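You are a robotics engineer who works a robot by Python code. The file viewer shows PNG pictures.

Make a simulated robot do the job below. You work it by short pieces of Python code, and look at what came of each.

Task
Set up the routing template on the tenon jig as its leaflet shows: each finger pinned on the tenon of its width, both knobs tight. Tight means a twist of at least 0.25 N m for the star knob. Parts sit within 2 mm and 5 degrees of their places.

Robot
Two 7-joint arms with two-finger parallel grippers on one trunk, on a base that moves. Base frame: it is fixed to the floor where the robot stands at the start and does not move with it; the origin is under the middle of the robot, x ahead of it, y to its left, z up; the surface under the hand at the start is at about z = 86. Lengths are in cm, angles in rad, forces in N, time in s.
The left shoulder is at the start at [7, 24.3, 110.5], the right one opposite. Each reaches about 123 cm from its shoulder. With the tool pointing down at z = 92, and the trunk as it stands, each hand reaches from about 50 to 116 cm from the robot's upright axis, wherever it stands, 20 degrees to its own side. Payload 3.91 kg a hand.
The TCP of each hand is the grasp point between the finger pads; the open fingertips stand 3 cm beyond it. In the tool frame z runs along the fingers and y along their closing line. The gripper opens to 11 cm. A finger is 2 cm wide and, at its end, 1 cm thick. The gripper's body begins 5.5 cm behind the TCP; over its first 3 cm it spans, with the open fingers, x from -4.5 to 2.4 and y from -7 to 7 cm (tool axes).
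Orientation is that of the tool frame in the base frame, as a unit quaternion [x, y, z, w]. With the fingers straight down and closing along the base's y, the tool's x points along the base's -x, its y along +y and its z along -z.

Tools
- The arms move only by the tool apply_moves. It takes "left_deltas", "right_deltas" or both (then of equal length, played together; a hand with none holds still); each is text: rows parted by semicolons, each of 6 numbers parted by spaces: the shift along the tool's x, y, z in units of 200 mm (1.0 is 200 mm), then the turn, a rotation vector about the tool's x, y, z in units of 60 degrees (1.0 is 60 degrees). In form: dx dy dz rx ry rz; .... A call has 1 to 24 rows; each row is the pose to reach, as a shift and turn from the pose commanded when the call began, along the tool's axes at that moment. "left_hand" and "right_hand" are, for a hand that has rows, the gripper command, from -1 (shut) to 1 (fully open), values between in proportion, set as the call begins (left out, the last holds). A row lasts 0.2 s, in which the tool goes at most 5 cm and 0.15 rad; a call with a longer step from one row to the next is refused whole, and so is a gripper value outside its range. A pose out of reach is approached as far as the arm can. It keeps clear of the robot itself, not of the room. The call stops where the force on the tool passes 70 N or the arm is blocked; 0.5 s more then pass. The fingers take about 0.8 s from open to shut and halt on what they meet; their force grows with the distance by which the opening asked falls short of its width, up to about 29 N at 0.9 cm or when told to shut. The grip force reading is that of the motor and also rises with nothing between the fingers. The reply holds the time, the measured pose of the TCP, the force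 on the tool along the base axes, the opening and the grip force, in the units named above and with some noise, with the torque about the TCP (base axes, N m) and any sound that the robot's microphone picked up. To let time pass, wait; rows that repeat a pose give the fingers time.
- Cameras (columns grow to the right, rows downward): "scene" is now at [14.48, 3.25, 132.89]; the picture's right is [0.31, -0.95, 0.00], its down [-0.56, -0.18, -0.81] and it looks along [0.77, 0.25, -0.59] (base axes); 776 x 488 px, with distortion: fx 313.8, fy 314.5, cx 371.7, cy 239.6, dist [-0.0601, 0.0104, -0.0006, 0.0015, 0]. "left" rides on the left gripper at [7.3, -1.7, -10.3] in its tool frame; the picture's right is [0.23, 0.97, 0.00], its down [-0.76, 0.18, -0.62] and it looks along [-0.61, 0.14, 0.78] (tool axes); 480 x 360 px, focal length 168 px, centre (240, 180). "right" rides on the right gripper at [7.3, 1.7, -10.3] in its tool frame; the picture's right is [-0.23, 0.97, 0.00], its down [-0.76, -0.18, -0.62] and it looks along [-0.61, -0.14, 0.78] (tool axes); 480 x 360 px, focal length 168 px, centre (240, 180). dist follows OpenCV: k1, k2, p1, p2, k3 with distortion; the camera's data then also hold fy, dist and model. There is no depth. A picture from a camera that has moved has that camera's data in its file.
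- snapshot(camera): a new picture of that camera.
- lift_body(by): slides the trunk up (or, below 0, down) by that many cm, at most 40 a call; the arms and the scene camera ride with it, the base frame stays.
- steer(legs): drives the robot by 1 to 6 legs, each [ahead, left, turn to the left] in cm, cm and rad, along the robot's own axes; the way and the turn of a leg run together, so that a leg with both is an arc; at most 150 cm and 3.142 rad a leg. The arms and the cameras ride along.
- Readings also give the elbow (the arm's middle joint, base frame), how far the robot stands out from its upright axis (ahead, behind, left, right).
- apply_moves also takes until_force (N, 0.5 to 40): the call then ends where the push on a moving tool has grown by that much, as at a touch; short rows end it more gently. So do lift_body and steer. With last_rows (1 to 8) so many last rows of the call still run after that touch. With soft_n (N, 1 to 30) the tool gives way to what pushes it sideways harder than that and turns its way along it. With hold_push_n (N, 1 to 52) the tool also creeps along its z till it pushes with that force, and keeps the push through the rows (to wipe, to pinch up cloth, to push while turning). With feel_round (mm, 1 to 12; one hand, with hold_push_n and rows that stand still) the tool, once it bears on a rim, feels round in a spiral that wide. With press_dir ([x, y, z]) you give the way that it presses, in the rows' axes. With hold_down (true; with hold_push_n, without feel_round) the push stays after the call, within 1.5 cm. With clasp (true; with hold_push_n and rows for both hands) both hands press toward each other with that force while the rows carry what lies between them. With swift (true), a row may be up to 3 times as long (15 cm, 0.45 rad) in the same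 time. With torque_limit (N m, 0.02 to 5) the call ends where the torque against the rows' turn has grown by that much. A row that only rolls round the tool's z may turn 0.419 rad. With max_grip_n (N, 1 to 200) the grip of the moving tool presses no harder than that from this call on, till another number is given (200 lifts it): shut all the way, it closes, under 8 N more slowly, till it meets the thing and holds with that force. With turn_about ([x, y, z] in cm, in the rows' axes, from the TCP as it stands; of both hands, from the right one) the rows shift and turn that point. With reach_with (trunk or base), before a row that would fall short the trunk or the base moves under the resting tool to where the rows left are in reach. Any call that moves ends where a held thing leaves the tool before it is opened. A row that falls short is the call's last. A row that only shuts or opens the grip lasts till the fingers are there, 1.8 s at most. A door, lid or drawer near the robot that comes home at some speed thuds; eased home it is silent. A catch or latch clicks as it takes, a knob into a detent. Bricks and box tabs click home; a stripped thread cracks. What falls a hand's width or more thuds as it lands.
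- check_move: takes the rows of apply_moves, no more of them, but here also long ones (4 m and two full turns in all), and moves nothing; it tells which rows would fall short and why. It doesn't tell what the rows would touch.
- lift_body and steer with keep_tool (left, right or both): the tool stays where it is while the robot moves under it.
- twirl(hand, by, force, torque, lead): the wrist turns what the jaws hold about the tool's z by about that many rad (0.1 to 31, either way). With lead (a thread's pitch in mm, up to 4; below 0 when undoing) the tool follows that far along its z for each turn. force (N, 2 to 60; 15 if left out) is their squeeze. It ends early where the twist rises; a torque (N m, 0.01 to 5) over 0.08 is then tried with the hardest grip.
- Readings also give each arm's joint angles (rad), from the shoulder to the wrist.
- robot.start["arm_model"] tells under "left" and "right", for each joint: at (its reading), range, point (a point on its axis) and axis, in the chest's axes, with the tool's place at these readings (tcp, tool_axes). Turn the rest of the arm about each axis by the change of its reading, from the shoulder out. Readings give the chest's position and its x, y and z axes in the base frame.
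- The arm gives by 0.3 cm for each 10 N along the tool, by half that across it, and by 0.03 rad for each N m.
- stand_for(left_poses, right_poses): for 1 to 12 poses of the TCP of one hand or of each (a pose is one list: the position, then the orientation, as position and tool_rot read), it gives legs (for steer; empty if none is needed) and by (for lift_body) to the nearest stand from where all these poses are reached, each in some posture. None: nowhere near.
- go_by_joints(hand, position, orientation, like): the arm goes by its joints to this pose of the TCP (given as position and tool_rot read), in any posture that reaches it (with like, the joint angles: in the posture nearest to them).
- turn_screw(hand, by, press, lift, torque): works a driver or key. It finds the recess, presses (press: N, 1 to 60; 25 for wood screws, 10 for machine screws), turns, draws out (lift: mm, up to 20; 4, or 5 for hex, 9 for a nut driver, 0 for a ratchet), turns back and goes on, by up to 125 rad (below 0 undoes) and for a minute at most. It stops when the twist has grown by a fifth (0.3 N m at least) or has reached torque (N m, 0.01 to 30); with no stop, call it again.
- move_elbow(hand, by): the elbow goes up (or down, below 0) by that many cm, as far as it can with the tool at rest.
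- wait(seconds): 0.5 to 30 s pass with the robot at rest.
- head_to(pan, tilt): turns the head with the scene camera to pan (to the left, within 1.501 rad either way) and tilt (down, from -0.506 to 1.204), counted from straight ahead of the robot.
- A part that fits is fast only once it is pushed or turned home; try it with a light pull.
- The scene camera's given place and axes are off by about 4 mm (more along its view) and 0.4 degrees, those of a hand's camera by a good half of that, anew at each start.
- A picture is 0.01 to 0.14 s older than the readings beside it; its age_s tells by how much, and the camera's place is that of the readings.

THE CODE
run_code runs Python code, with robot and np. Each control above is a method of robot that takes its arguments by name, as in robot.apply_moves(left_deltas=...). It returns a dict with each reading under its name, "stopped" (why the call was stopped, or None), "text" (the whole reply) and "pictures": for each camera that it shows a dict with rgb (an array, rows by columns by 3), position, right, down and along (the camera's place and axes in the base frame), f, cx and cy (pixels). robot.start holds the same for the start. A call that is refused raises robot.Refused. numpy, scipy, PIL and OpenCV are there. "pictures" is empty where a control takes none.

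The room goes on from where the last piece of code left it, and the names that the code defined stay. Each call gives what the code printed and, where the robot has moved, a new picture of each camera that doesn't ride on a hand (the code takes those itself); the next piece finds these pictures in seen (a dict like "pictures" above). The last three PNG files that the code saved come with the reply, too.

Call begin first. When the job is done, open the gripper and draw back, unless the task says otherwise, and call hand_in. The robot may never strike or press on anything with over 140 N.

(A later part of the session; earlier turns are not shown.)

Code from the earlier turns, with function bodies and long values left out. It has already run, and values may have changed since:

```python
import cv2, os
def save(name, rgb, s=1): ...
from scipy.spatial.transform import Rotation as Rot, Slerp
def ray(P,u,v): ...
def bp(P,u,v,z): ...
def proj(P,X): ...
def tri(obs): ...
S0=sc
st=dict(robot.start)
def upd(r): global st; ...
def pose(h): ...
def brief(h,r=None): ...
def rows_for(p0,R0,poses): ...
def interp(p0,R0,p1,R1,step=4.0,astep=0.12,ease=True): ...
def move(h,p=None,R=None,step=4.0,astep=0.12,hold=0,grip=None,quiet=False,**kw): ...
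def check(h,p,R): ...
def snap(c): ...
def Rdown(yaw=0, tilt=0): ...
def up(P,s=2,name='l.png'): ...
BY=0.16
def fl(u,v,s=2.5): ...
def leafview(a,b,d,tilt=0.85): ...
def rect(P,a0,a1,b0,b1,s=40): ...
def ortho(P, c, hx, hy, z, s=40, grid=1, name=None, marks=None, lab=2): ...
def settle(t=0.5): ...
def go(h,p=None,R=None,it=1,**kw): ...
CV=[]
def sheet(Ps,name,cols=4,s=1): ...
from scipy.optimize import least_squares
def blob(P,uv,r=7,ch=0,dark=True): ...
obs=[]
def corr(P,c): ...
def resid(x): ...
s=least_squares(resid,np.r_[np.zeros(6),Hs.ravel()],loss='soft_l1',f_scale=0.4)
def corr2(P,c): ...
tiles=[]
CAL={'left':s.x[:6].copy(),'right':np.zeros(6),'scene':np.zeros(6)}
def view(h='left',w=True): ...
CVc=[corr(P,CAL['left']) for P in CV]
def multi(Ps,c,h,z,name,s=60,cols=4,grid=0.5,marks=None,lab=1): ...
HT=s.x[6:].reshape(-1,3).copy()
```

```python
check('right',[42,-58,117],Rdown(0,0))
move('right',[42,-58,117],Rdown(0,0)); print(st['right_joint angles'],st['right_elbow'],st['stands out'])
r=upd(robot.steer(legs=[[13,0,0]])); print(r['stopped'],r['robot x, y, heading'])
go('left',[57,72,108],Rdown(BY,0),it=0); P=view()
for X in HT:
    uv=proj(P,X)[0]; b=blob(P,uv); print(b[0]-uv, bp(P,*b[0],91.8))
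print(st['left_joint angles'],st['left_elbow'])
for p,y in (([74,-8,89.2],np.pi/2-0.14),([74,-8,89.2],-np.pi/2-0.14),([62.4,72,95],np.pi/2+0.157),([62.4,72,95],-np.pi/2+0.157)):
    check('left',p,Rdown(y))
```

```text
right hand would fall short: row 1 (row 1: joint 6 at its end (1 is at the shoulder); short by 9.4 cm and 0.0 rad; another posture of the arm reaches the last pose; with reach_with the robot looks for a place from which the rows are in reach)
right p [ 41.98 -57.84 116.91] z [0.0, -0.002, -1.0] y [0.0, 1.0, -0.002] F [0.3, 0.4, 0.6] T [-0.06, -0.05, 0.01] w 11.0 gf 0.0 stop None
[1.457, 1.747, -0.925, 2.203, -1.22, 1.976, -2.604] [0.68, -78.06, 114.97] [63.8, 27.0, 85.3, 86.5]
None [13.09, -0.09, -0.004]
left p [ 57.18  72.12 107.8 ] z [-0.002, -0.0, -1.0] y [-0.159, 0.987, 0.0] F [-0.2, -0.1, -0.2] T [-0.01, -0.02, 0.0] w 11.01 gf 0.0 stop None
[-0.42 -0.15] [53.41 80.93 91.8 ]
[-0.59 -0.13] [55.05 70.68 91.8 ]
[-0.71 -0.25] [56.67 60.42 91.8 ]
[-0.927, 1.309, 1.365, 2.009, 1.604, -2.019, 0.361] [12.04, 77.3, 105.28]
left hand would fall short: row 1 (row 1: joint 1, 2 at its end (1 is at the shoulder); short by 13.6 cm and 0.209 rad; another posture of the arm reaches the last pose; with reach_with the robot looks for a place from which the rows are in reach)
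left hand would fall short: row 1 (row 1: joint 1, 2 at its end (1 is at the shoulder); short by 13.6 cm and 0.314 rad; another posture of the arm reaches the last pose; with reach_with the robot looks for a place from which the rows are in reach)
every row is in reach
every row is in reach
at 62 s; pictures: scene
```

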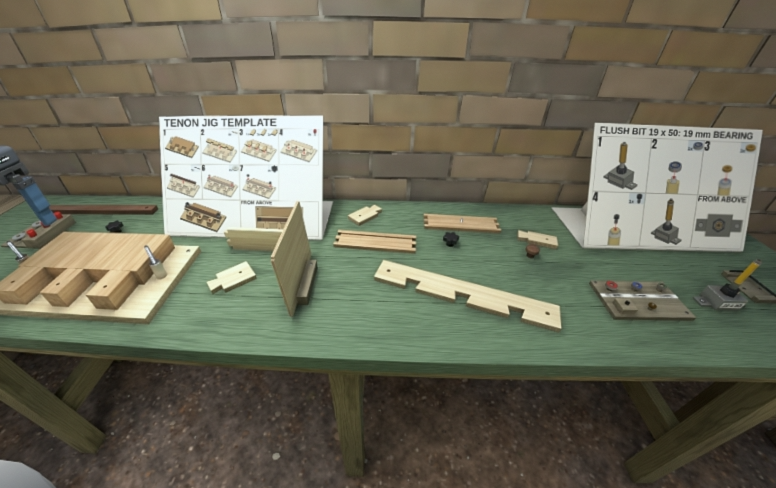

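```python
AM=robot.start['arm_model']
def fk(h,q,chest=None):
    m=AM[h]; Rr=Rot.identity(); t=np.zeros(3); pts=[]
    for i in range(7):
        a=np.array(m['axis'][i]);a/=np.linalg.norm(a); c=np.array(m['point'][i])
        pts.append(Rr.apply(c)+t)
        Ri=Rot.from_rotvec(a*(q[i]-m['at'][i]))
        t=t+Rr.apply(c-Ri.apply(c)); Rr=Rr*Ri
    p=Rr.apply(m['tcp'])+t; R=Rr*Rot.from_matrix(np.array(m['tool_axes']).T)
    cp=np.array(st['chest position']) if chest is None else np.array(chest); cR=Rot.from_matrix(np.array(st['chest axes']).T)
    return cR.apply(p)+cp,cR*R,cR.apply(np.array(pts))+cp
print(fk('left',st['left_joint angles'])[0],st['left_position'],fk('left',st['left_joint angles'])[2][3],st['left_elbow'])
def ik(h,p,R,q0,chest=None,w=0.3):
    lo,hi=np.array(AM[h]['range']).T; mid=(lo+hi)/2
    def f(q):
        pp,RR,_=fk(h,q,chest); return np.r_[pp-p,(RR*R.inv()).as_rotvec()*30,w*((q-mid)/(hi-lo)*2)**3]
    s=least_squares(f,np.clip(q0,lo+1e-3,hi-1e-3),bounds=(lo,hi))
    return s.x,np.linalg.norm(s.fun[:6]),fk(h,s.x,chest)[2][3]
cp=np.array(st['chest position'])
for dz in (0,18):
  for p,y in (([74,-8,89.2],np.pi/2-0.14),([74,-8,89.2],-np.pi/2-0.14),([62.4,72,95],np.pi/2+0.157),([62.4,72,95],-np.pi/2+0.157),([55,71,95],0.157),([97,-27,89],0),([73,108,90],0.157)):
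    q,e,el=ik('left',np.array(p),Rdown(y),np.array([1.6,0.6,-1.2,1.6,1.4,-1.6,0]),cp+[0,0,dz])
    print(dz,p,round(y,2),q,round(e,2),el)
```

```text
[ 56.42  71.63 108.39] [57.19, 72.12, 107.8] [ 11.66  77.06 105.53] [12.04, 77.3, 105.28]
0 [74, -8, 89.2] 1.43 [ 1.47  0.41 -1.54  1.98  1.48 -1.59  3.  ] 0.02 [ 70.34  41.93 107.49]
0 [74, -8, 89.2] -1.71 [ 1.67  0.4  -1.76  1.98  1.6  -1.39 -0.13] 0.0 [ 70.61  41.18 116.95]
0 [62.4, 72, 95] 1.73 [ 0.45  1.93 -0.7   1.95  1.81 -1.25  1.87] 0.0 [ 14.71  75.22 128.89]
0 [62.4, 72, 95] -1.41 [ 0.49  1.92 -0.72  1.95  1.79 -1.27 -1.27] 0.0 [ 14.45  75.49 127.94]
0 [55, 71, 95] 0.16 [ 0.75  2.01 -0.99  2.08  1.77 -1.26  0.3 ] 0.0 [  7.2   74.06 128.58]
0 [97, -27, 89] 0 [ 1.56 -0.06 -1.65  1.09  1.61 -1.49  1.15] 0.0 [ 73.22  16.91 111.76]
0 [73, 108, 90] 0.16 [ 1.35  1.35 -1.34  0.73  1.53 -1.55 -0.47] 0.0 [ 34.65  75.83 110.04]
18 [74, -8, 89.2] 1.43 [ 1.11  0.4  -1.49  1.89  1.14 -1.6   2.9 ] 0.0 [ 65.74  41.38 108.14]
18 [74, -8, 89.2] -1.71 [ 1.35  0.39 -1.76  1.89  1.29 -1.38 -0.16] 0.0 [ 69.66  40.75 118.76]
18 [62.4, 72, 95] 1.73 [ 0.33  1.77 -0.84  1.9   1.6  -1.05  1.94] 0.0 [ 19.26  77.37 138.83]
18 [62.4, 72, 95] -1.41 [ 0.35  1.77 -0.85  1.9   1.6  -1.05 -1.2 ] 0.0 [ 19.16  77.4  138.64]
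18 [55, 71, 95] 0.16 [ 0.51  1.88 -1.1   2.03  1.59 -0.95  0.38] 0.0 [ 14.42  76.33 142.84]
18 [97, -27, 89] 0 [ 1.31 -0.09 -1.6   0.98  1.36 -1.42  1.09] 0.0 [ 71.11  15.04 116.34]
18 [73, 108, 90] 0.16 [ 0.94  1.22 -1.04  0.56  1.52 -1.37 -0.55] 0.0 [ 38.2   73.52 119.32]
at 62 s; pictures: none, as the robot has not moved
```

```python
r=upd(robot.lift_body(by=15)); brief('left'); print(st['chest position'])
p=np.array([62,58,123.]);R=Rdown(0)
q,e,el=ik('left',p,R,np.array([1.0,1.4,-1.2,2.0,1.6,-1.6,0.3])); print(q,e,el)
r=upd(robot.go_by_joints(hand='left',position=p.tolist(),orientation=R.as_quat().tolist(),like=q.tolist())); brief('left'); print(st['left_joint angles'],st['left_elbow'])
for p,y in (([74,-8,89.2],-np.pi/2-0.14),([62.4,72,95],-np.pi/2+0.157),([97,-27,89],0)):
    check('left',p,Rdown(y))
```

```text
left p [ 57.36  72.01 122.83] z [-0.004, -0.0, -1.0] y [-0.159, 0.987, 0.0] F [-0.2, 0.0, 0.3] T [0.01, 0.01, -0.01] w 11.01 gf 0.0 stop None
[13.38, 0.12, 126.76]
[ 0.38  2.   -0.35  2.14  1.95 -1.42  0.39] 0.001065015079800049 [ 14.81  73.51 148.3 ]
left p [ 61.92  58.03 122.98] z [0.0, 0.0, -1.0] y [0.002, 1.0, 0.0] F [-0.2, 0.0, -0.6] T [0.0, -0.01, 0.01] w 11.01 gf 0.1 stop None
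[0.424, 2.005, -0.37, 2.161, 1.95, -1.422, 0.391] [14.31, 73.75, 148.08]
every row is in reach
every row is in reach
every row is in reach
at 71 s; pictures: scene
```

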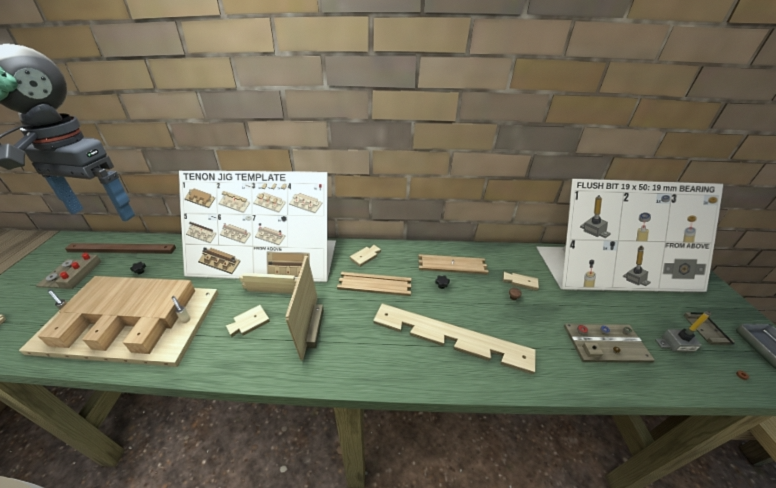

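```python
def arm(h='left'): print(np.array(st[h+'_joint angles']),'elbow',st[h+'_elbow'],'chest',st['chest position'])
go('left',[74,5,118],Rdown(-0.14),it=0); arm()
CB=[]
for p,y in (([76,5,103],-0.14),([74,-8,103],-0.14),([72,-22,103],-0.14),([72,-22,103],-1.71),([74,-8,103],-1.71),([76,2,103],-1.0)):
    go('left',p,Rdown(y),it=0); arm(); CB.append(view(w=False))
sheet(CB,'a.png',3,1.3)
```

```text
left p [ 74.25   4.82 118.01] z [-0.006, -0.004, -1.0] y [0.14, 0.99, -0.004] F [0.0, 0.0, 0.1] T [0.04, -0.05, 0.0] w 11.01 gf 0.0 stop None
[-0.99  2.55  1.12  2.12  1.94 -1.25  1.22] elbow [59.88, 51.42, 151.74] chest [13.8, -0.52, 127.12]
left p [ 75.59   5.4  108.31] z [0.004, 0.004, -1.0] y [0.14, 0.99, 0.004] F [-0.2, 0.4, -0.1] T [0.0, 0.01, 0.01] w 11.01 gf 0.1 stop None
[-1.15  2.55  1.11  2.12  1.76 -1.21  1.27] elbow [63.46, 51.58, 144.81] chest [13.83, -0.4, 126.92]
left p [ 75.38   5.24 108.45] z [0.004, 0.004, -1.0] y [0.14, 0.99, 0.004] F [0.1, -0.3, 0.4] T [0.0, -0.04, 0.0] w 11.01 gf 0.0 stop None
[-1.15  2.56  1.11  2.12  1.76 -1.21  1.28] elbow [63.67, 51.31, 144.95] chest [13.82, -0.4, 126.92]
left p [ 75.39   5.07 108.4 ] z [0.004, -0.004, -1.0] y [0.138, 0.99, -0.004] F [-0.5, 0.2, 0.0] T [-0.02, 0.02, -0.02] w 11.01 gf 0.0 stop None
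[-1.15  2.55  1.11  2.12  1.76 -1.2   1.28] elbow [63.47, 51.71, 144.61] chest [13.81, -0.4, 126.92]
left p [ 75.21   5.12 108.3 ] z [0.004, -0.004, -1.0] y [0.148, 0.989, -0.004] F [0.7, 1.5, -0.3] T [-0.01, 0.0, 0.02] w 11.01 gf 0.1 stop None
[-1.15  2.55  1.11  2.12  1.76 -1.2   1.27] elbow [63.14, 51.38, 144.54] chest [13.81, -0.4, 126.92]
left p [ 75.21   5.09 108.28] z [0.004, -0.002, -1.0] y [0.163, 0.987, -0.002] F [0.0, -0.3, -0.9] T [-0.02, -0.01, 0.04] w 11.01 gf 0.0 stop None
[-1.15  2.55  1.11  2.12  1.76 -1.21  1.25] elbow [63.14, 51.38, 144.54] chest [13.81, -0.4, 126.92]
left p [ 75.21   4.9  108.14] z [0.005, -0.011, -1.0] y [0.189, 0.982, -0.009] F [-1.0, -0.6, 0.7] T [0.01, 0.01, 0.02] w 11.01 gf 0.1 stop None
[-1.16  2.55  1.11  2.12  1.76 -1.2   1.23] elbow [63.42, 51.53, 144.4] chest [13.81, -0.4, 126.92]
at 82 s; pictures: scene, a.png
```

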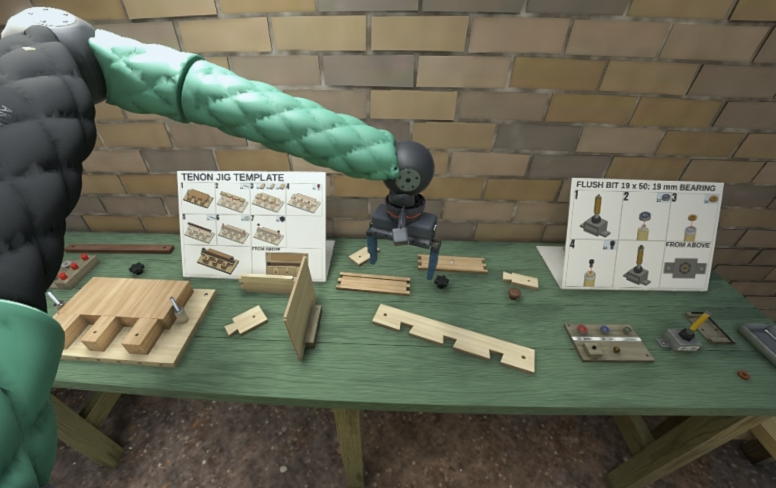

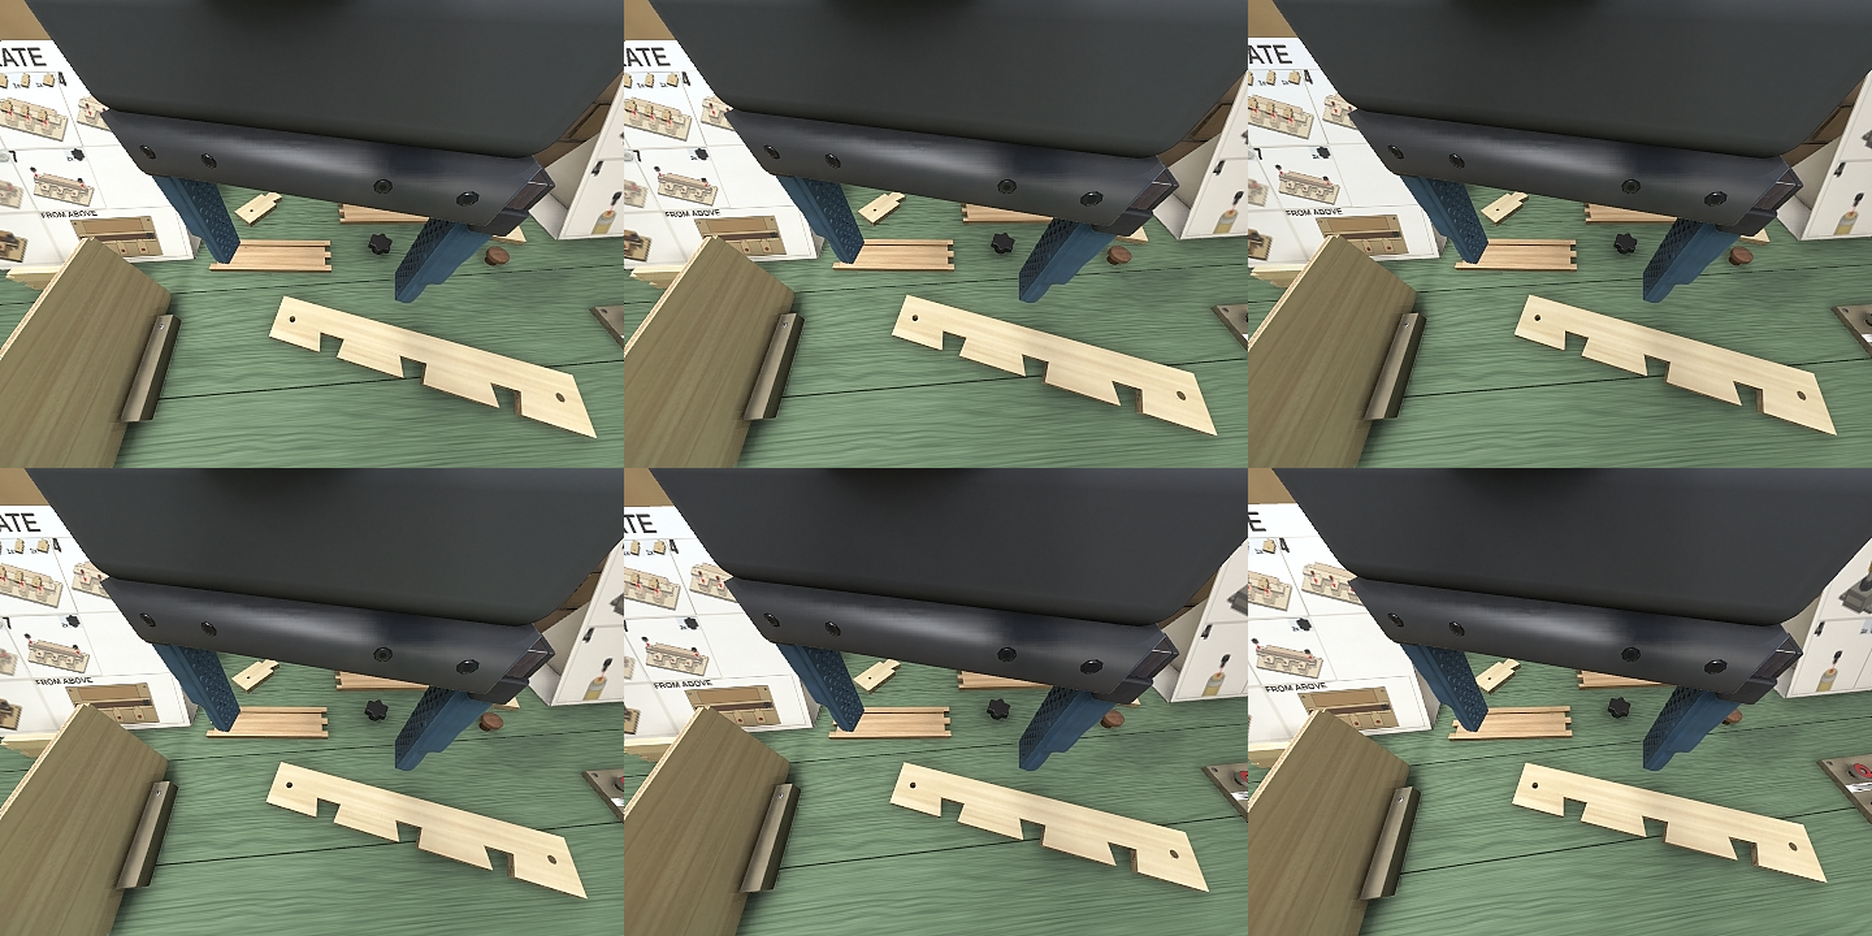

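```python
class Short(Exception): pass
_go=go
def go(h,p=None,R=None,it=1,**kw):
    p0,R0=pose(h); p=p0 if p is None else np.array(p,float); R=R0 if R is None else R
    r=_go(h,p,R,it=it,**kw)
    pm,Rm=pose(h)
    if r['stopped'] or np.linalg.norm(pm-p)>0.8 or (Rm.inv()*R).magnitude()>0.04:
        print(r['text']); raise Short('fell short / stopped: %s'%r['stopped'])
    return r
go('left',[75,8,123],Rdown(0),it=0); arm()
go('left',[68,55,123],Rdown(0),it=0); arm()
p=np.array([72,50,123.]);R=Rdown(0)
lo,hi=np.array(AM['left']['range']).T
def ik_j1(h,p,R,j1,q0):
    def f(q):
        pp,RR,_=fk(h,q); return np.r_[pp-p,(RR*R.inv()).as_rotvec()*30,10*(q[0]-j1)]
    s=least_squares(f,np.clip(q0,lo+1e-3,hi-1e-3),bounds=(lo,hi)); return s.x,np.linalg.norm(s.fun[:6]),fk(h,s.x)[2][3]
for j1 in (0.5,1.0,1.3,1.6):
    print(ik_j1('left',p,R,j1,np.array([j1,1.4,-1.2,2.0,1.6,-1.6,0.3])))
```

```text
left p [ 74.99   8.21 123.03] z [0.004, 0.002, -1.0] y [0.008, 1.0, 0.002] F [-1.2, -0.1, 0.3] T [0.0, -0.01, -0.02] w 11.01 gf 0.0 stop None
[-0.97  2.47  1.2   2.1   1.98 -1.36  1.29] elbow [57.51, 55.24, 151.31] chest [13.7, -0.41, 126.86]
left p [ 67.77  54.88 122.91] z [-0.004, -0.004, -1.0] y [-0.0, 1.0, -0.004] F [0.5, 0.0, -0.1] T [-0.01, 0.03, 0.01] w 11.01 gf 0.1 stop None
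[-0.64  1.61  0.94  2.1   1.75 -1.81  0.58] elbow [24.65, 77.98, 129.85] chest [13.37, -0.01, 126.9]
(array([ 0.73,  1.28, -0.31,  2.08,  1.59, -2.01,  0.66]), np.float64(2.1731618882804455), array([ 33.2 ,  75.36, 117.48]))
(array([ 1.  ,  1.32, -0.62,  2.05,  1.64, -1.99,  0.68]), np.float64(2.677202574447551e-14), array([ 34.15,  75.7 , 121.66]))
(array([ 1.3 ,  1.39, -0.97,  2.05,  1.69, -1.89,  0.67]), np.float64(4.253400684698279e-11), array([ 32.6 ,  76.38, 125.94]))
(array([ 1.6 ,  1.41, -1.3 ,  2.05,  1.72, -1.83,  0.66]), np.float64(8.663526822314898e-12), array([ 31.72,  76.58, 128.68]))
at 88 s; pictures: scene
```

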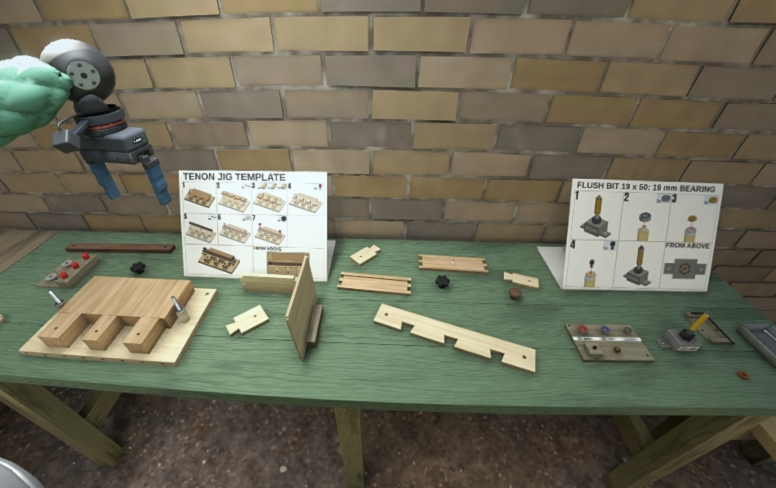

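```python
r=upd(robot.go_by_joints(hand='left',position=p.tolist(),orientation=R.as_quat().tolist(),like=[1.6,1.41,-1.3,2.05,1.72,-1.83,0.66])); brief('left'); arm()
go('left',[74,5,118],Rdown(-0.14),it=0); arm()
CB=[]
for p,y in (([76,5,103],-0.14),([74,-8,103],-0.14),([72,-22,103],-0.14),([72,-22,103],-1.71),([74,-8,103],-1.71),([76,2,103],-1.0)):
    go('left',p,Rdown(y),it=0); arm(); CB.append(view(w=False))
sheet(CB,'a.png',3,1.3)
```

```text
left p [ 71.98  49.98 123.04] z [0.002, -0.004, -1.0] y [0.002, 1.0, -0.004] F [-0.5, -0.5, 0.3] T [-0.01, 0.03, -0.02] w 11.01 gf 0.0 stop None
[-1.14  1.72  1.45  2.06  1.78 -1.81  0.67] elbow [31.05, 76.94, 129.65] chest [13.56, -0.14, 124.85]
left p [ 74.07   4.98 117.83] z [-0.006, 0.006, -1.0] y [0.134, 0.991, 0.006] F [-0.1, -0.4, 0.1] T [0.0, 0.02, -0.01] w 11.01 gf 0.0 stop None
[-0.96  2.56  1.13  2.11  1.98 -1.27  1.21] elbow [59.15, 51.29, 150.67] chest [13.74, -0.36, 124.87]
left p [ 75.6    5.05 106.62] z [0.002, 0.002, -1.0] y [0.144, 0.99, 0.002] F [0.5, 0.3, 0.8] T [-0.01, 0.01, 0.01] w 11.01 gf 0.0 stop None
clock: 102.0
left_position: [75.48, 5.03, 106.82]
left_tool_rot: [0.072, 0.997, 0.001, 0.001]
left_contact_force: [-0.3, 0.4, 0.1]
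left_wrist_torque: [0.0, -0.02, -0.01]
left_gripper_width: 11.01
left_gripper_force: 0.0
left_joint angles: [-1.152, 2.555, 1.117, 2.11, 1.765, -1.216, 1.269]
left_elbow: [63.12, 51.34, 142.66]
left hand out of reach, approached as far as the arm can: row 4 (row 4: joint 1, 2 at its end (1 is at the shoulder); short by 3.8 cm and 0.0 rad)
right_position: [54.67, -58.15, 131.87]
right_tool_rot: [0.002, 1.0, 0.001, 0.001]
right_contact_force: [0.1, 0.5, -0.4]
right_wrist_torque: [0.01, -0.02, 0.0]
right_gripper_width: 11.0
right_gripper_force: 0.0
right_joint angles: [1.25, 1.765, -0.696, 2.189, -1.176, 1.972, -2.606]
right_elbow: [13.29, -77.85, 130.27]
left joints allow a turn about the tool's z of: [4.189, -1.745]
trunk travel left (down, up): [-69.4, 24.6]
robot x, y, heading: [13.05, -0.09, -0.004]
stands out: [67.7, 27.0, 60.1, 87.0]
chest position: [13.73, -0.37, 124.88]
chest axes: [[1.0, -0.0018, -0.006], [0.0018, 1.0, 0.0032], [0.006, -0.0032, 1.0]]
head pan, tilt: [0.202, 0.651]
Traceback (most recent call last):
  File "code20", line 6, in <module>
    go('left',p,Rdown(y),it=0); arm(); CB.append(view(w=False))
    ~~^^^^^^^^^^^^^^^^^^^^^^^^
  File "code19", line 9, in go
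    print(r['text']); raise Short('fell short / stopped: %s'%r['stopped'])
                      ^^^^^^^^^^^^^^^^^^^^^^^^^^^^^^^^^^^^^^^^^^^^^^^^^^^^
Short: fell short / stopped: None
at 102 s; pictures: scene
```

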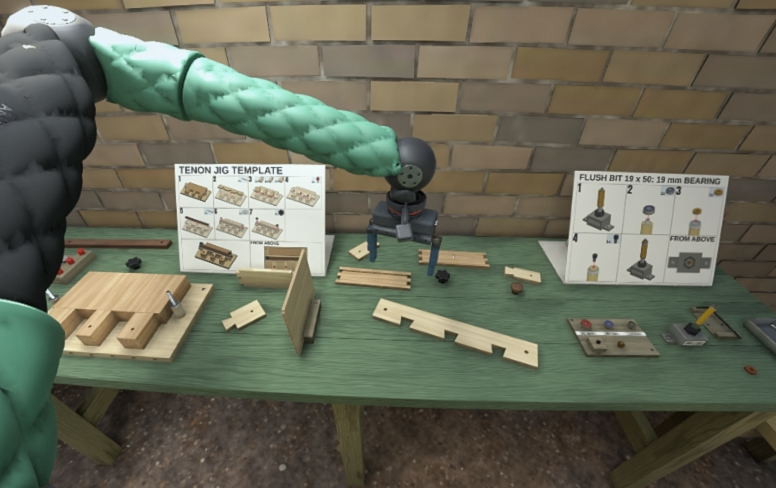

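```python
go('left',[75,8,123],Rdown(0),it=0)
go('left',[68,55,123],Rdown(0),it=0); arm()
p=np.array([68,55,123.]);R=Rdown(0)
q,e,el=ik_j1('left',p,R,0.6,np.array([0.6,1.6,-0.4,2.1,1.7,-1.8,0.6])); print(q,e,el)
r=upd(robot.go_by_joints(hand='left',position=p.tolist(),orientation=R.as_quat().tolist(),like=q.tolist())); print(r['text'])
```

```text
left p [ 74.9    8.04 123.07] z [-0.004, -0.01, -1.0] y [-0.0, 1.0, -0.01] F [0.2, 0.5, -0.5] T [-0.04, -0.03, 0.02] w 11.01 gf 0.0 stop None
left p [ 68.01  55.15 123.26] z [0.0, 0.0, -1.0] y [0.0, 1.0, 0.0] F [0.5, 1.0, -0.1] T [0.02, 0.02, 0.01] w 11.01 gf 0.0 stop None
[-0.66  1.62  1.    2.08  1.77 -1.84  0.57] elbow [25.25, 78.17, 127.94] chest [13.52, 0.04, 124.77]
[ 0.63  1.41 -0.2   2.07  1.67 -2.01  0.59] 0.48626466633059023 [ 28.22  77.12 119.87]
clock: 112.4
left_position: [68.04, 54.99, 123.01]
left_tool_rot: [0.001, 1.0, 0.001, -0.002]
left_contact_force: [0.4, -0.5, 0.4]
left_wrist_torque: [0.0, 0.0, 0.02]
left_gripper_width: 11.01
left_gripper_force: 0.0
left_joint angles: [0.098, 1.836, 0.087, 2.077, 1.89, -1.602, 0.508]
left_elbow: [22.33, 76.45, 139.69]
right_position: [54.75, -58.01, 131.89]
right_tool_rot: [0.002, 1.0, 0.001, 0.0]
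right_contact_force: [-0.4, -0.4, -1.2]
right_wrist_torque: [0.0, -0.04, 0.02]
right_gripper_width: 11.0
right_gripper_force: 0.0
right_joint angles: [1.248, 1.758, -0.698, 2.18, -1.182, 1.976, -2.609]
right_elbow: [13.41, -77.93, 129.63]
trunk travel left (down, up): [-69.4, 24.6]
robot x, y, heading: [13.05, -0.09, -0.004]
stands out: [60.4, 27.0, 85.6, 86.6]
chest position: [13.49, 0.03, 124.72]
chest axes: [[1.0, -0.0017, -0.004], [0.0017, 1.0, 0.0002], [0.004, -0.0002, 1.0]]
head pan, tilt: [0.202, 0.651]
at 112 s; pictures: scene
```

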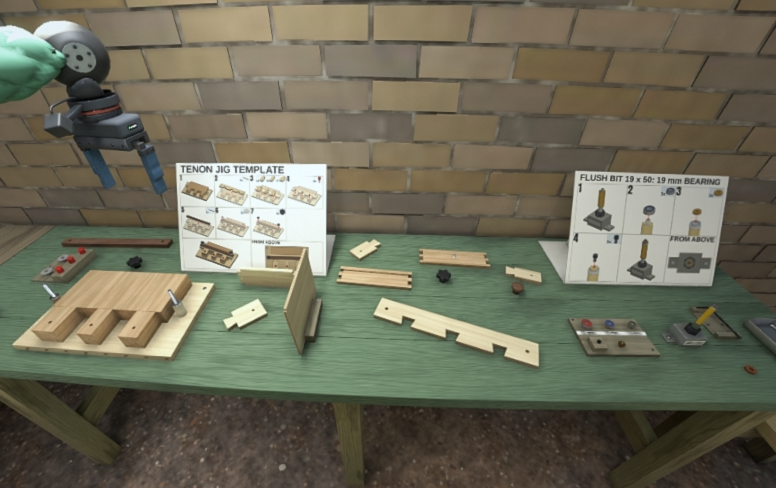

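```python
p=np.array([74,42,121.]);R=Rdown(0)
q,e,el=ik_j1('left',p,R,1.4,np.array([1.4,1.3,-1.2,2.1,1.7,-1.8,0.6])); print(q,e,el)
r=upd(robot.go_by_joints(hand='left',position=p.tolist(),orientation=R.as_quat().tolist(),like=q.tolist())); brief('left'); arm()
```

```text
[ 1.4   1.26 -1.06  2.08  1.7  -1.9   0.83] 1.0807806481688579e-13 [ 39.41  74.29 123.64]
left p [ 73.94  41.92 121.  ] z [0.0, 0.002, -1.0] y [0.004, 1.0, 0.002] F [-0.3, -0.2, -1.0] T [0.0, 0.03, -0.01] w 11.01 gf 0.0 stop None
[ 1.41  1.27 -1.07  2.1   1.71 -1.9   0.84] elbow [39.21, 74.69, 123.8] chest [13.56, -0.05, 124.92]
at 118 s; pictures: scene
```

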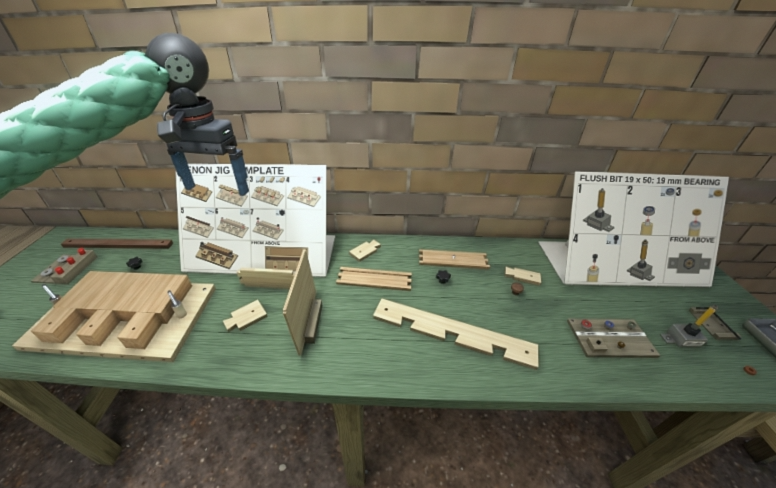

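```python
go('left',[74,5,118],Rdown(-0.14),it=0); arm()
CB=[]
for p,y in (([76,5,103],-0.14),([74,-8,103],-0.14),([72,-22,103],-0.14),([72,-22,103],-1.71),([74,-8,103],-1.71),([76,2,103],-1.0)):
    go('left',p,Rdown(y),it=0); arm(); CB.append(view(w=False))
    assert st['left_elbow'][2]>112
sheet(CB,'a.png',3,1.3)
```

```text
left p [ 74.28   5.03 118.09] z [-0.002, -0.004, -1.0] y [0.14, 0.99, -0.004] F [-0.7, -1.1, -0.7] T [-0.03, -0.01, 0.0] w 11.01 gf 0.1 stop None
[ 1.63  0.65 -1.37  2.1   1.73 -1.75  1.34] elbow [65.31, 53.8, 127.98] chest [13.66, -0.4, 124.47]
left p [ 75.89   5.16 103.16] z [0.002, -0.0, -1.0] y [0.14, 0.99, 0.0] F [0.2, -0.8, -0.1] T [0.0, 0.03, -0.02] w 11.01 gf 0.1 stop None
[ 1.47  0.66 -1.49  2.1   1.5  -1.62  1.3 ] elbow [64.82, 54.61, 119.72] chest [13.68, -0.4, 124.42]
left p [ 74.3   -8.08 102.88] z [-0.002, 0.004, -1.0] y [0.136, 0.991, 0.004] F [-0.3, -0.1, -0.9] T [0.04, -0.01, 0.01] w 11.01 gf 0.0 stop None
[ 1.46  0.41 -1.5   2.01  1.48 -1.64  1.46] elbow [70.44, 42.23, 119.16] chest [13.88, -0.6, 124.48]
left p [ 71.98 -22.05 102.82] z [0.002, 0.002, -1.0] y [0.138, 0.99, 0.002] F [-0.5, 0.3, 0.7] T [-0.02, 0.02, -0.03] w 11.01 gf 0.1 stop None
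[ 1.48  0.15 -1.52  1.85  1.49 -1.63  1.56] elbow [73.59, 28.65, 119.4] chest [13.86, -0.7, 124.23]
left p [ 71.86 -21.95 103.02] z [-0.0, -0.003, -1.0] y [0.989, -0.145, 0.0] F [-0.4, -0.8, -0.1] T [-0.04, -0.03, 0.0] w 11.01 gf 0.2 stop None
[ 1.5   0.15 -1.54  1.85  1.51 -1.6  -0.01] elbow [74.16, 28.9, 121.09] chest [13.8, -0.63, 124.65]
left p [ 73.92  -7.94 102.93] z [-0.003, -0.003, -1.0] y [0.991, -0.137, -0.003] F [1.2, 0.5, 0.0] T [0.0, -0.01, 0.0] w 11.01 gf 0.2 stop None
[ 1.51  0.41 -1.55  2.01  1.51 -1.59 -0.11] elbow [70.77, 42.51, 121.51] chest [13.83, -0.45, 124.37]
left p [ 76.     1.93 103.1 ] z [0.003, 0.005, -1.0] y [0.841, 0.541, 0.005] F [0.1, -0.1, -0.1] T [-0.03, 0.03, 0.03] w 11.01 gf 0.0 stop None
[ 1.5   0.6  -1.53  2.07  1.51 -1.6   0.48] elbow [66.79, 51.78, 121.18] chest [13.71, -0.26, 124.34]
at 135 s; pictures: scene, a.png
```

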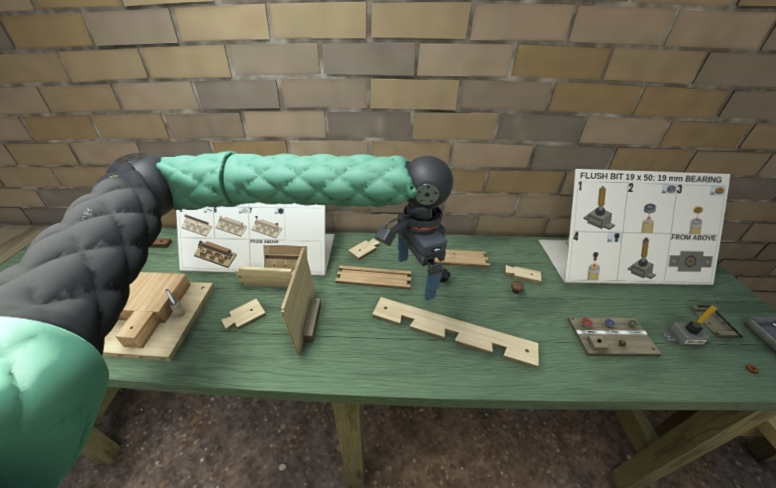

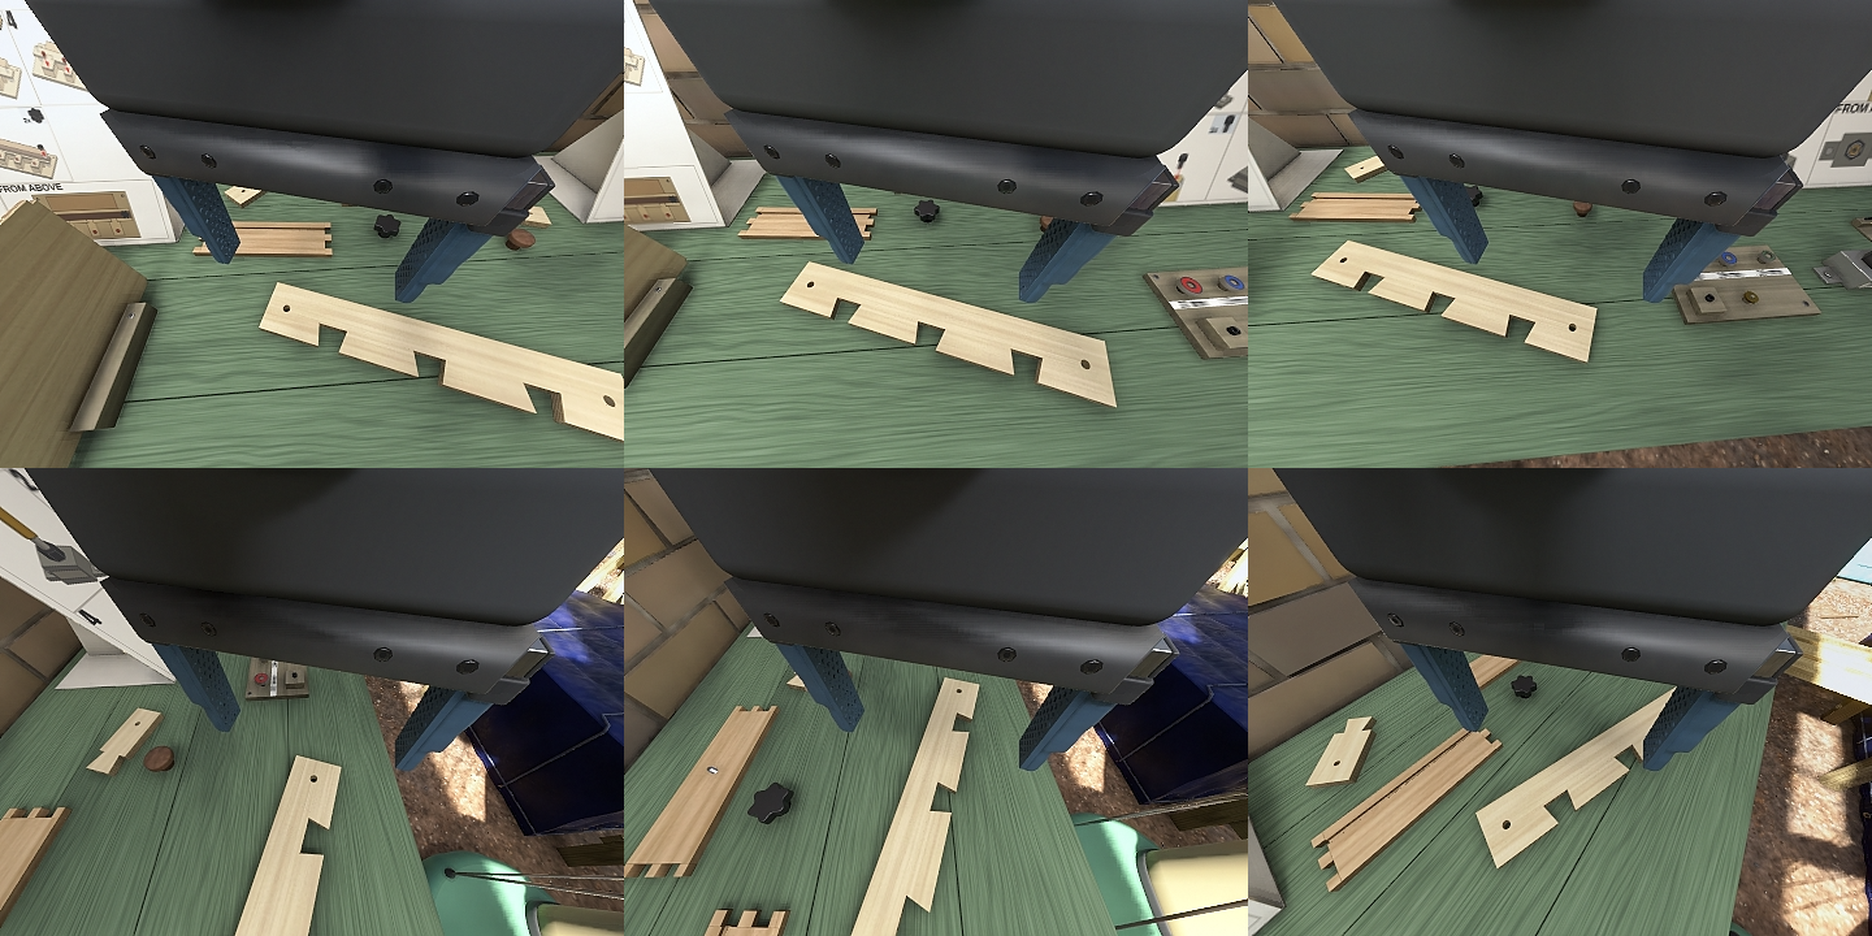

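```python
def f13(i,u,v,s=1.3,cols=3):
    return fl(u-(i%cols)*480*s,v-(i//cols)*360*s,s)
def tri_blob(Ps,X,n=2,verbose=True,r=7):
    for k in range(n):
        ob=[]
        for P in Ps:
            if (X-P['position'])@P['along']<1: continue
            uv=proj(P,X)[0]; b=blob(P,uv,r)
            if b is not None and np.linalg.norm(b[0]-uv)<4: ob.append((P,*b[0]))
        X,e=tri(ob)
    if verbose: print(X,len(ob),np.array(e).T)
    return X
A,_=tri([(CB[0],*f13(0,286,309)),(CB[1],*f13(1,810,285))]); B,_=tri([(CB[1],*f13(1,1085,364)),(CB[2],*f13(2,1572,327))])
A=tri_blob(CB,A);B=tri_blob(CB,B); print(np.linalg.norm(A-B),np.arctan2((A-B)[0],(A-B)[1]),(A+B)/2)
def orthoR(P,c,yaw,hx,hy,z,s=40,grid=1,name=None,marks=None,lab=2):
    # like ortho, in a frame at c turned by yaw (up = u, left = v)
    Rz=Rot.from_euler('z',-yaw); Q=dict(P); Q['position']=Rz.apply(np.array(P['position'])-[c[0],c[1],0])
    for k in('right','down','along'): Q[k]=Rz.apply(P[k])
    return ortho(Q,(0,0),hx,hy,z,s,grid,name,marks,lab)
CC=(A+B)/2; CY=-np.arctan2((A-B)[0],(A-B)[1])
ims=[np.array(orthoR(CB[i],CC,CY,4.5,20,CC[2],45,lab=1)) for i in (0,1,2)]
save('a.png',np.vstack(ims))
```

```text
[77.58  8.14 87.24] 4 [[ 0.2  0.1 -0.  -0.2]
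 [-0.1  0.3 -0.2  0.3]]
[ 71.68 -23.66  87.14] 5 [[ 0.7  0.5 -0.1 -0.6 -0. ]
 [ 0.1  0.6  0.2  0.   0.3]]
32.34178514829352 0.18326642703664378 [74.63 -7.76 87.19]
at 135 s; pictures: a.png
```

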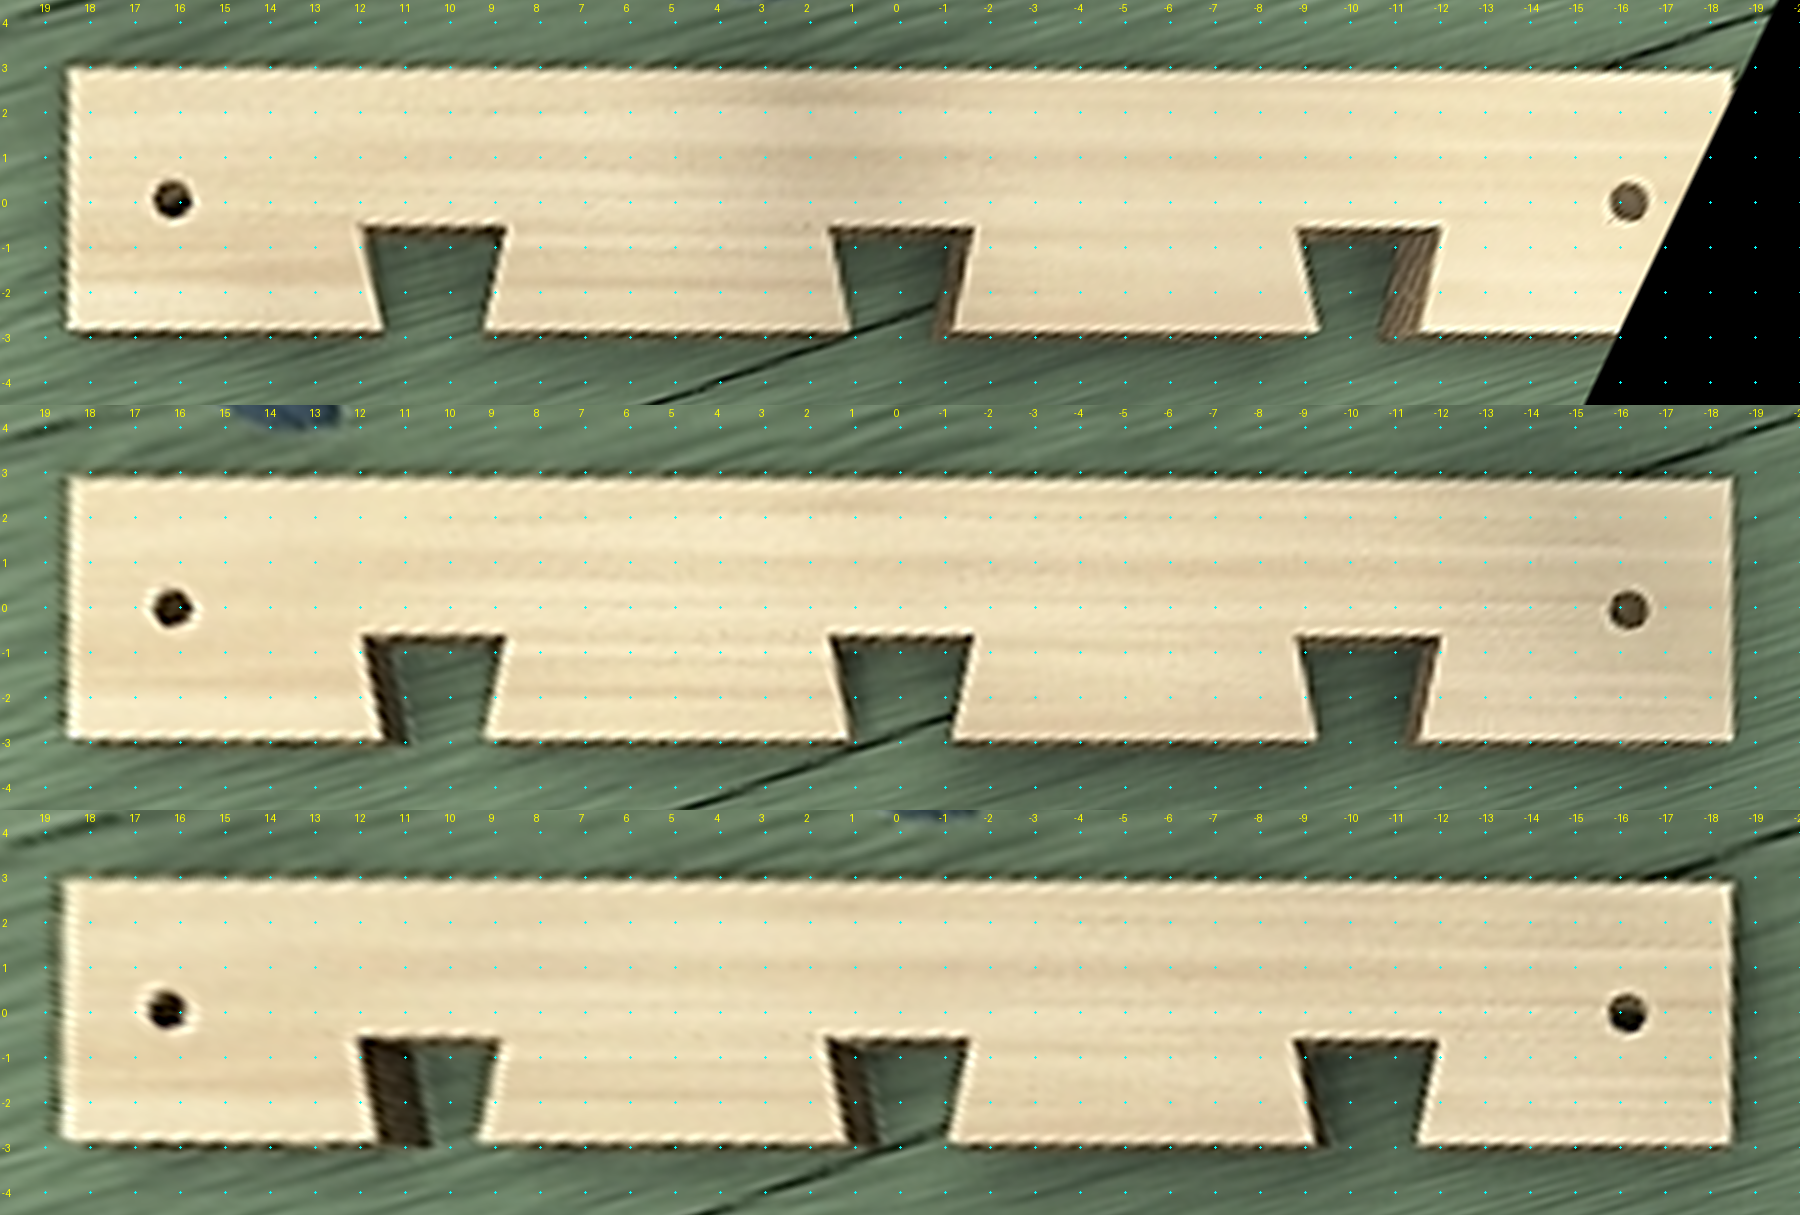

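```python
S1=seen['scene']
print(tri([(S0,337,214),(S1,287,290)]),tri([(S0,356,176),(S1,307,247)]))
def uv2(c,yaw,u,v,z): 
    return np.array([c[0]+u*np.cos(yaw)-v*np.sin(yaw),c[1]+u*np.sin(yaw)+v*np.cos(yaw),z])
def gw(w): return w/5.5-1
def grip(h,g,n=2,**kw):
    r=upd(robot.apply_moves(**{h+'_deltas':'; '.join(['0 0 0 0 0 0']*n),h+'_hand':g},**kw)); brief(h,r); return r
Rg=Rdown(CY-np.pi/2); pg=uv2(CC,CY,0,-2.6,0)
go('left',[pg[0],pg[1],100],Rg,it=0,grip=gw(8.5))
r=upd(robot.move_elbow(hand='left',by=8)); arm()
go('left',[pg[0],pg[1],91.5],Rg,it=2); arm()
P=view(); up(P,2,'a.png'); orthoR(P,CC,CY,6,10,87.2,60,lab=1,name='b.png')
```

```text
(array([71.94, 30.21, 94.26]), [array([-0.1, -0. ]), array([0.1, 0. ])]) (array([ 80.91,  28.26, 100.13]), [array([1.1, 0.4]), array([-1.2, -0.3])])
left p [ 74.07 -10.42 100.07] z [-0.002, -0.001, -1.0] y [0.983, -0.182, -0.001] F [0.4, -0.4, 0.4] T [0.0, 0.0, -0.02] w 8.49 gf 0.0 stop None
[ 1.62  0.36 -1.73  1.98  1.55 -1.42 -0.14] elbow [71.84, 39.74, 126.95] chest [13.78, -0.41, 124.73]
left p [ 74.02 -10.31  91.46] z [0.006, -0.001, -1.0] y [0.983, -0.186, 0.006] F [1.1, 0.3, 0.1] T [-0.02, -0.01, -0.01] w 8.49 gf 0.0 stop None
[ 1.55  0.35 -1.8   1.96  1.45 -1.35 -0.13] elbow [72.02, 38.97, 122.38] chest [13.67, -0.53, 123.97]
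at 142 s; pictures: scene, a.png, b.png
```

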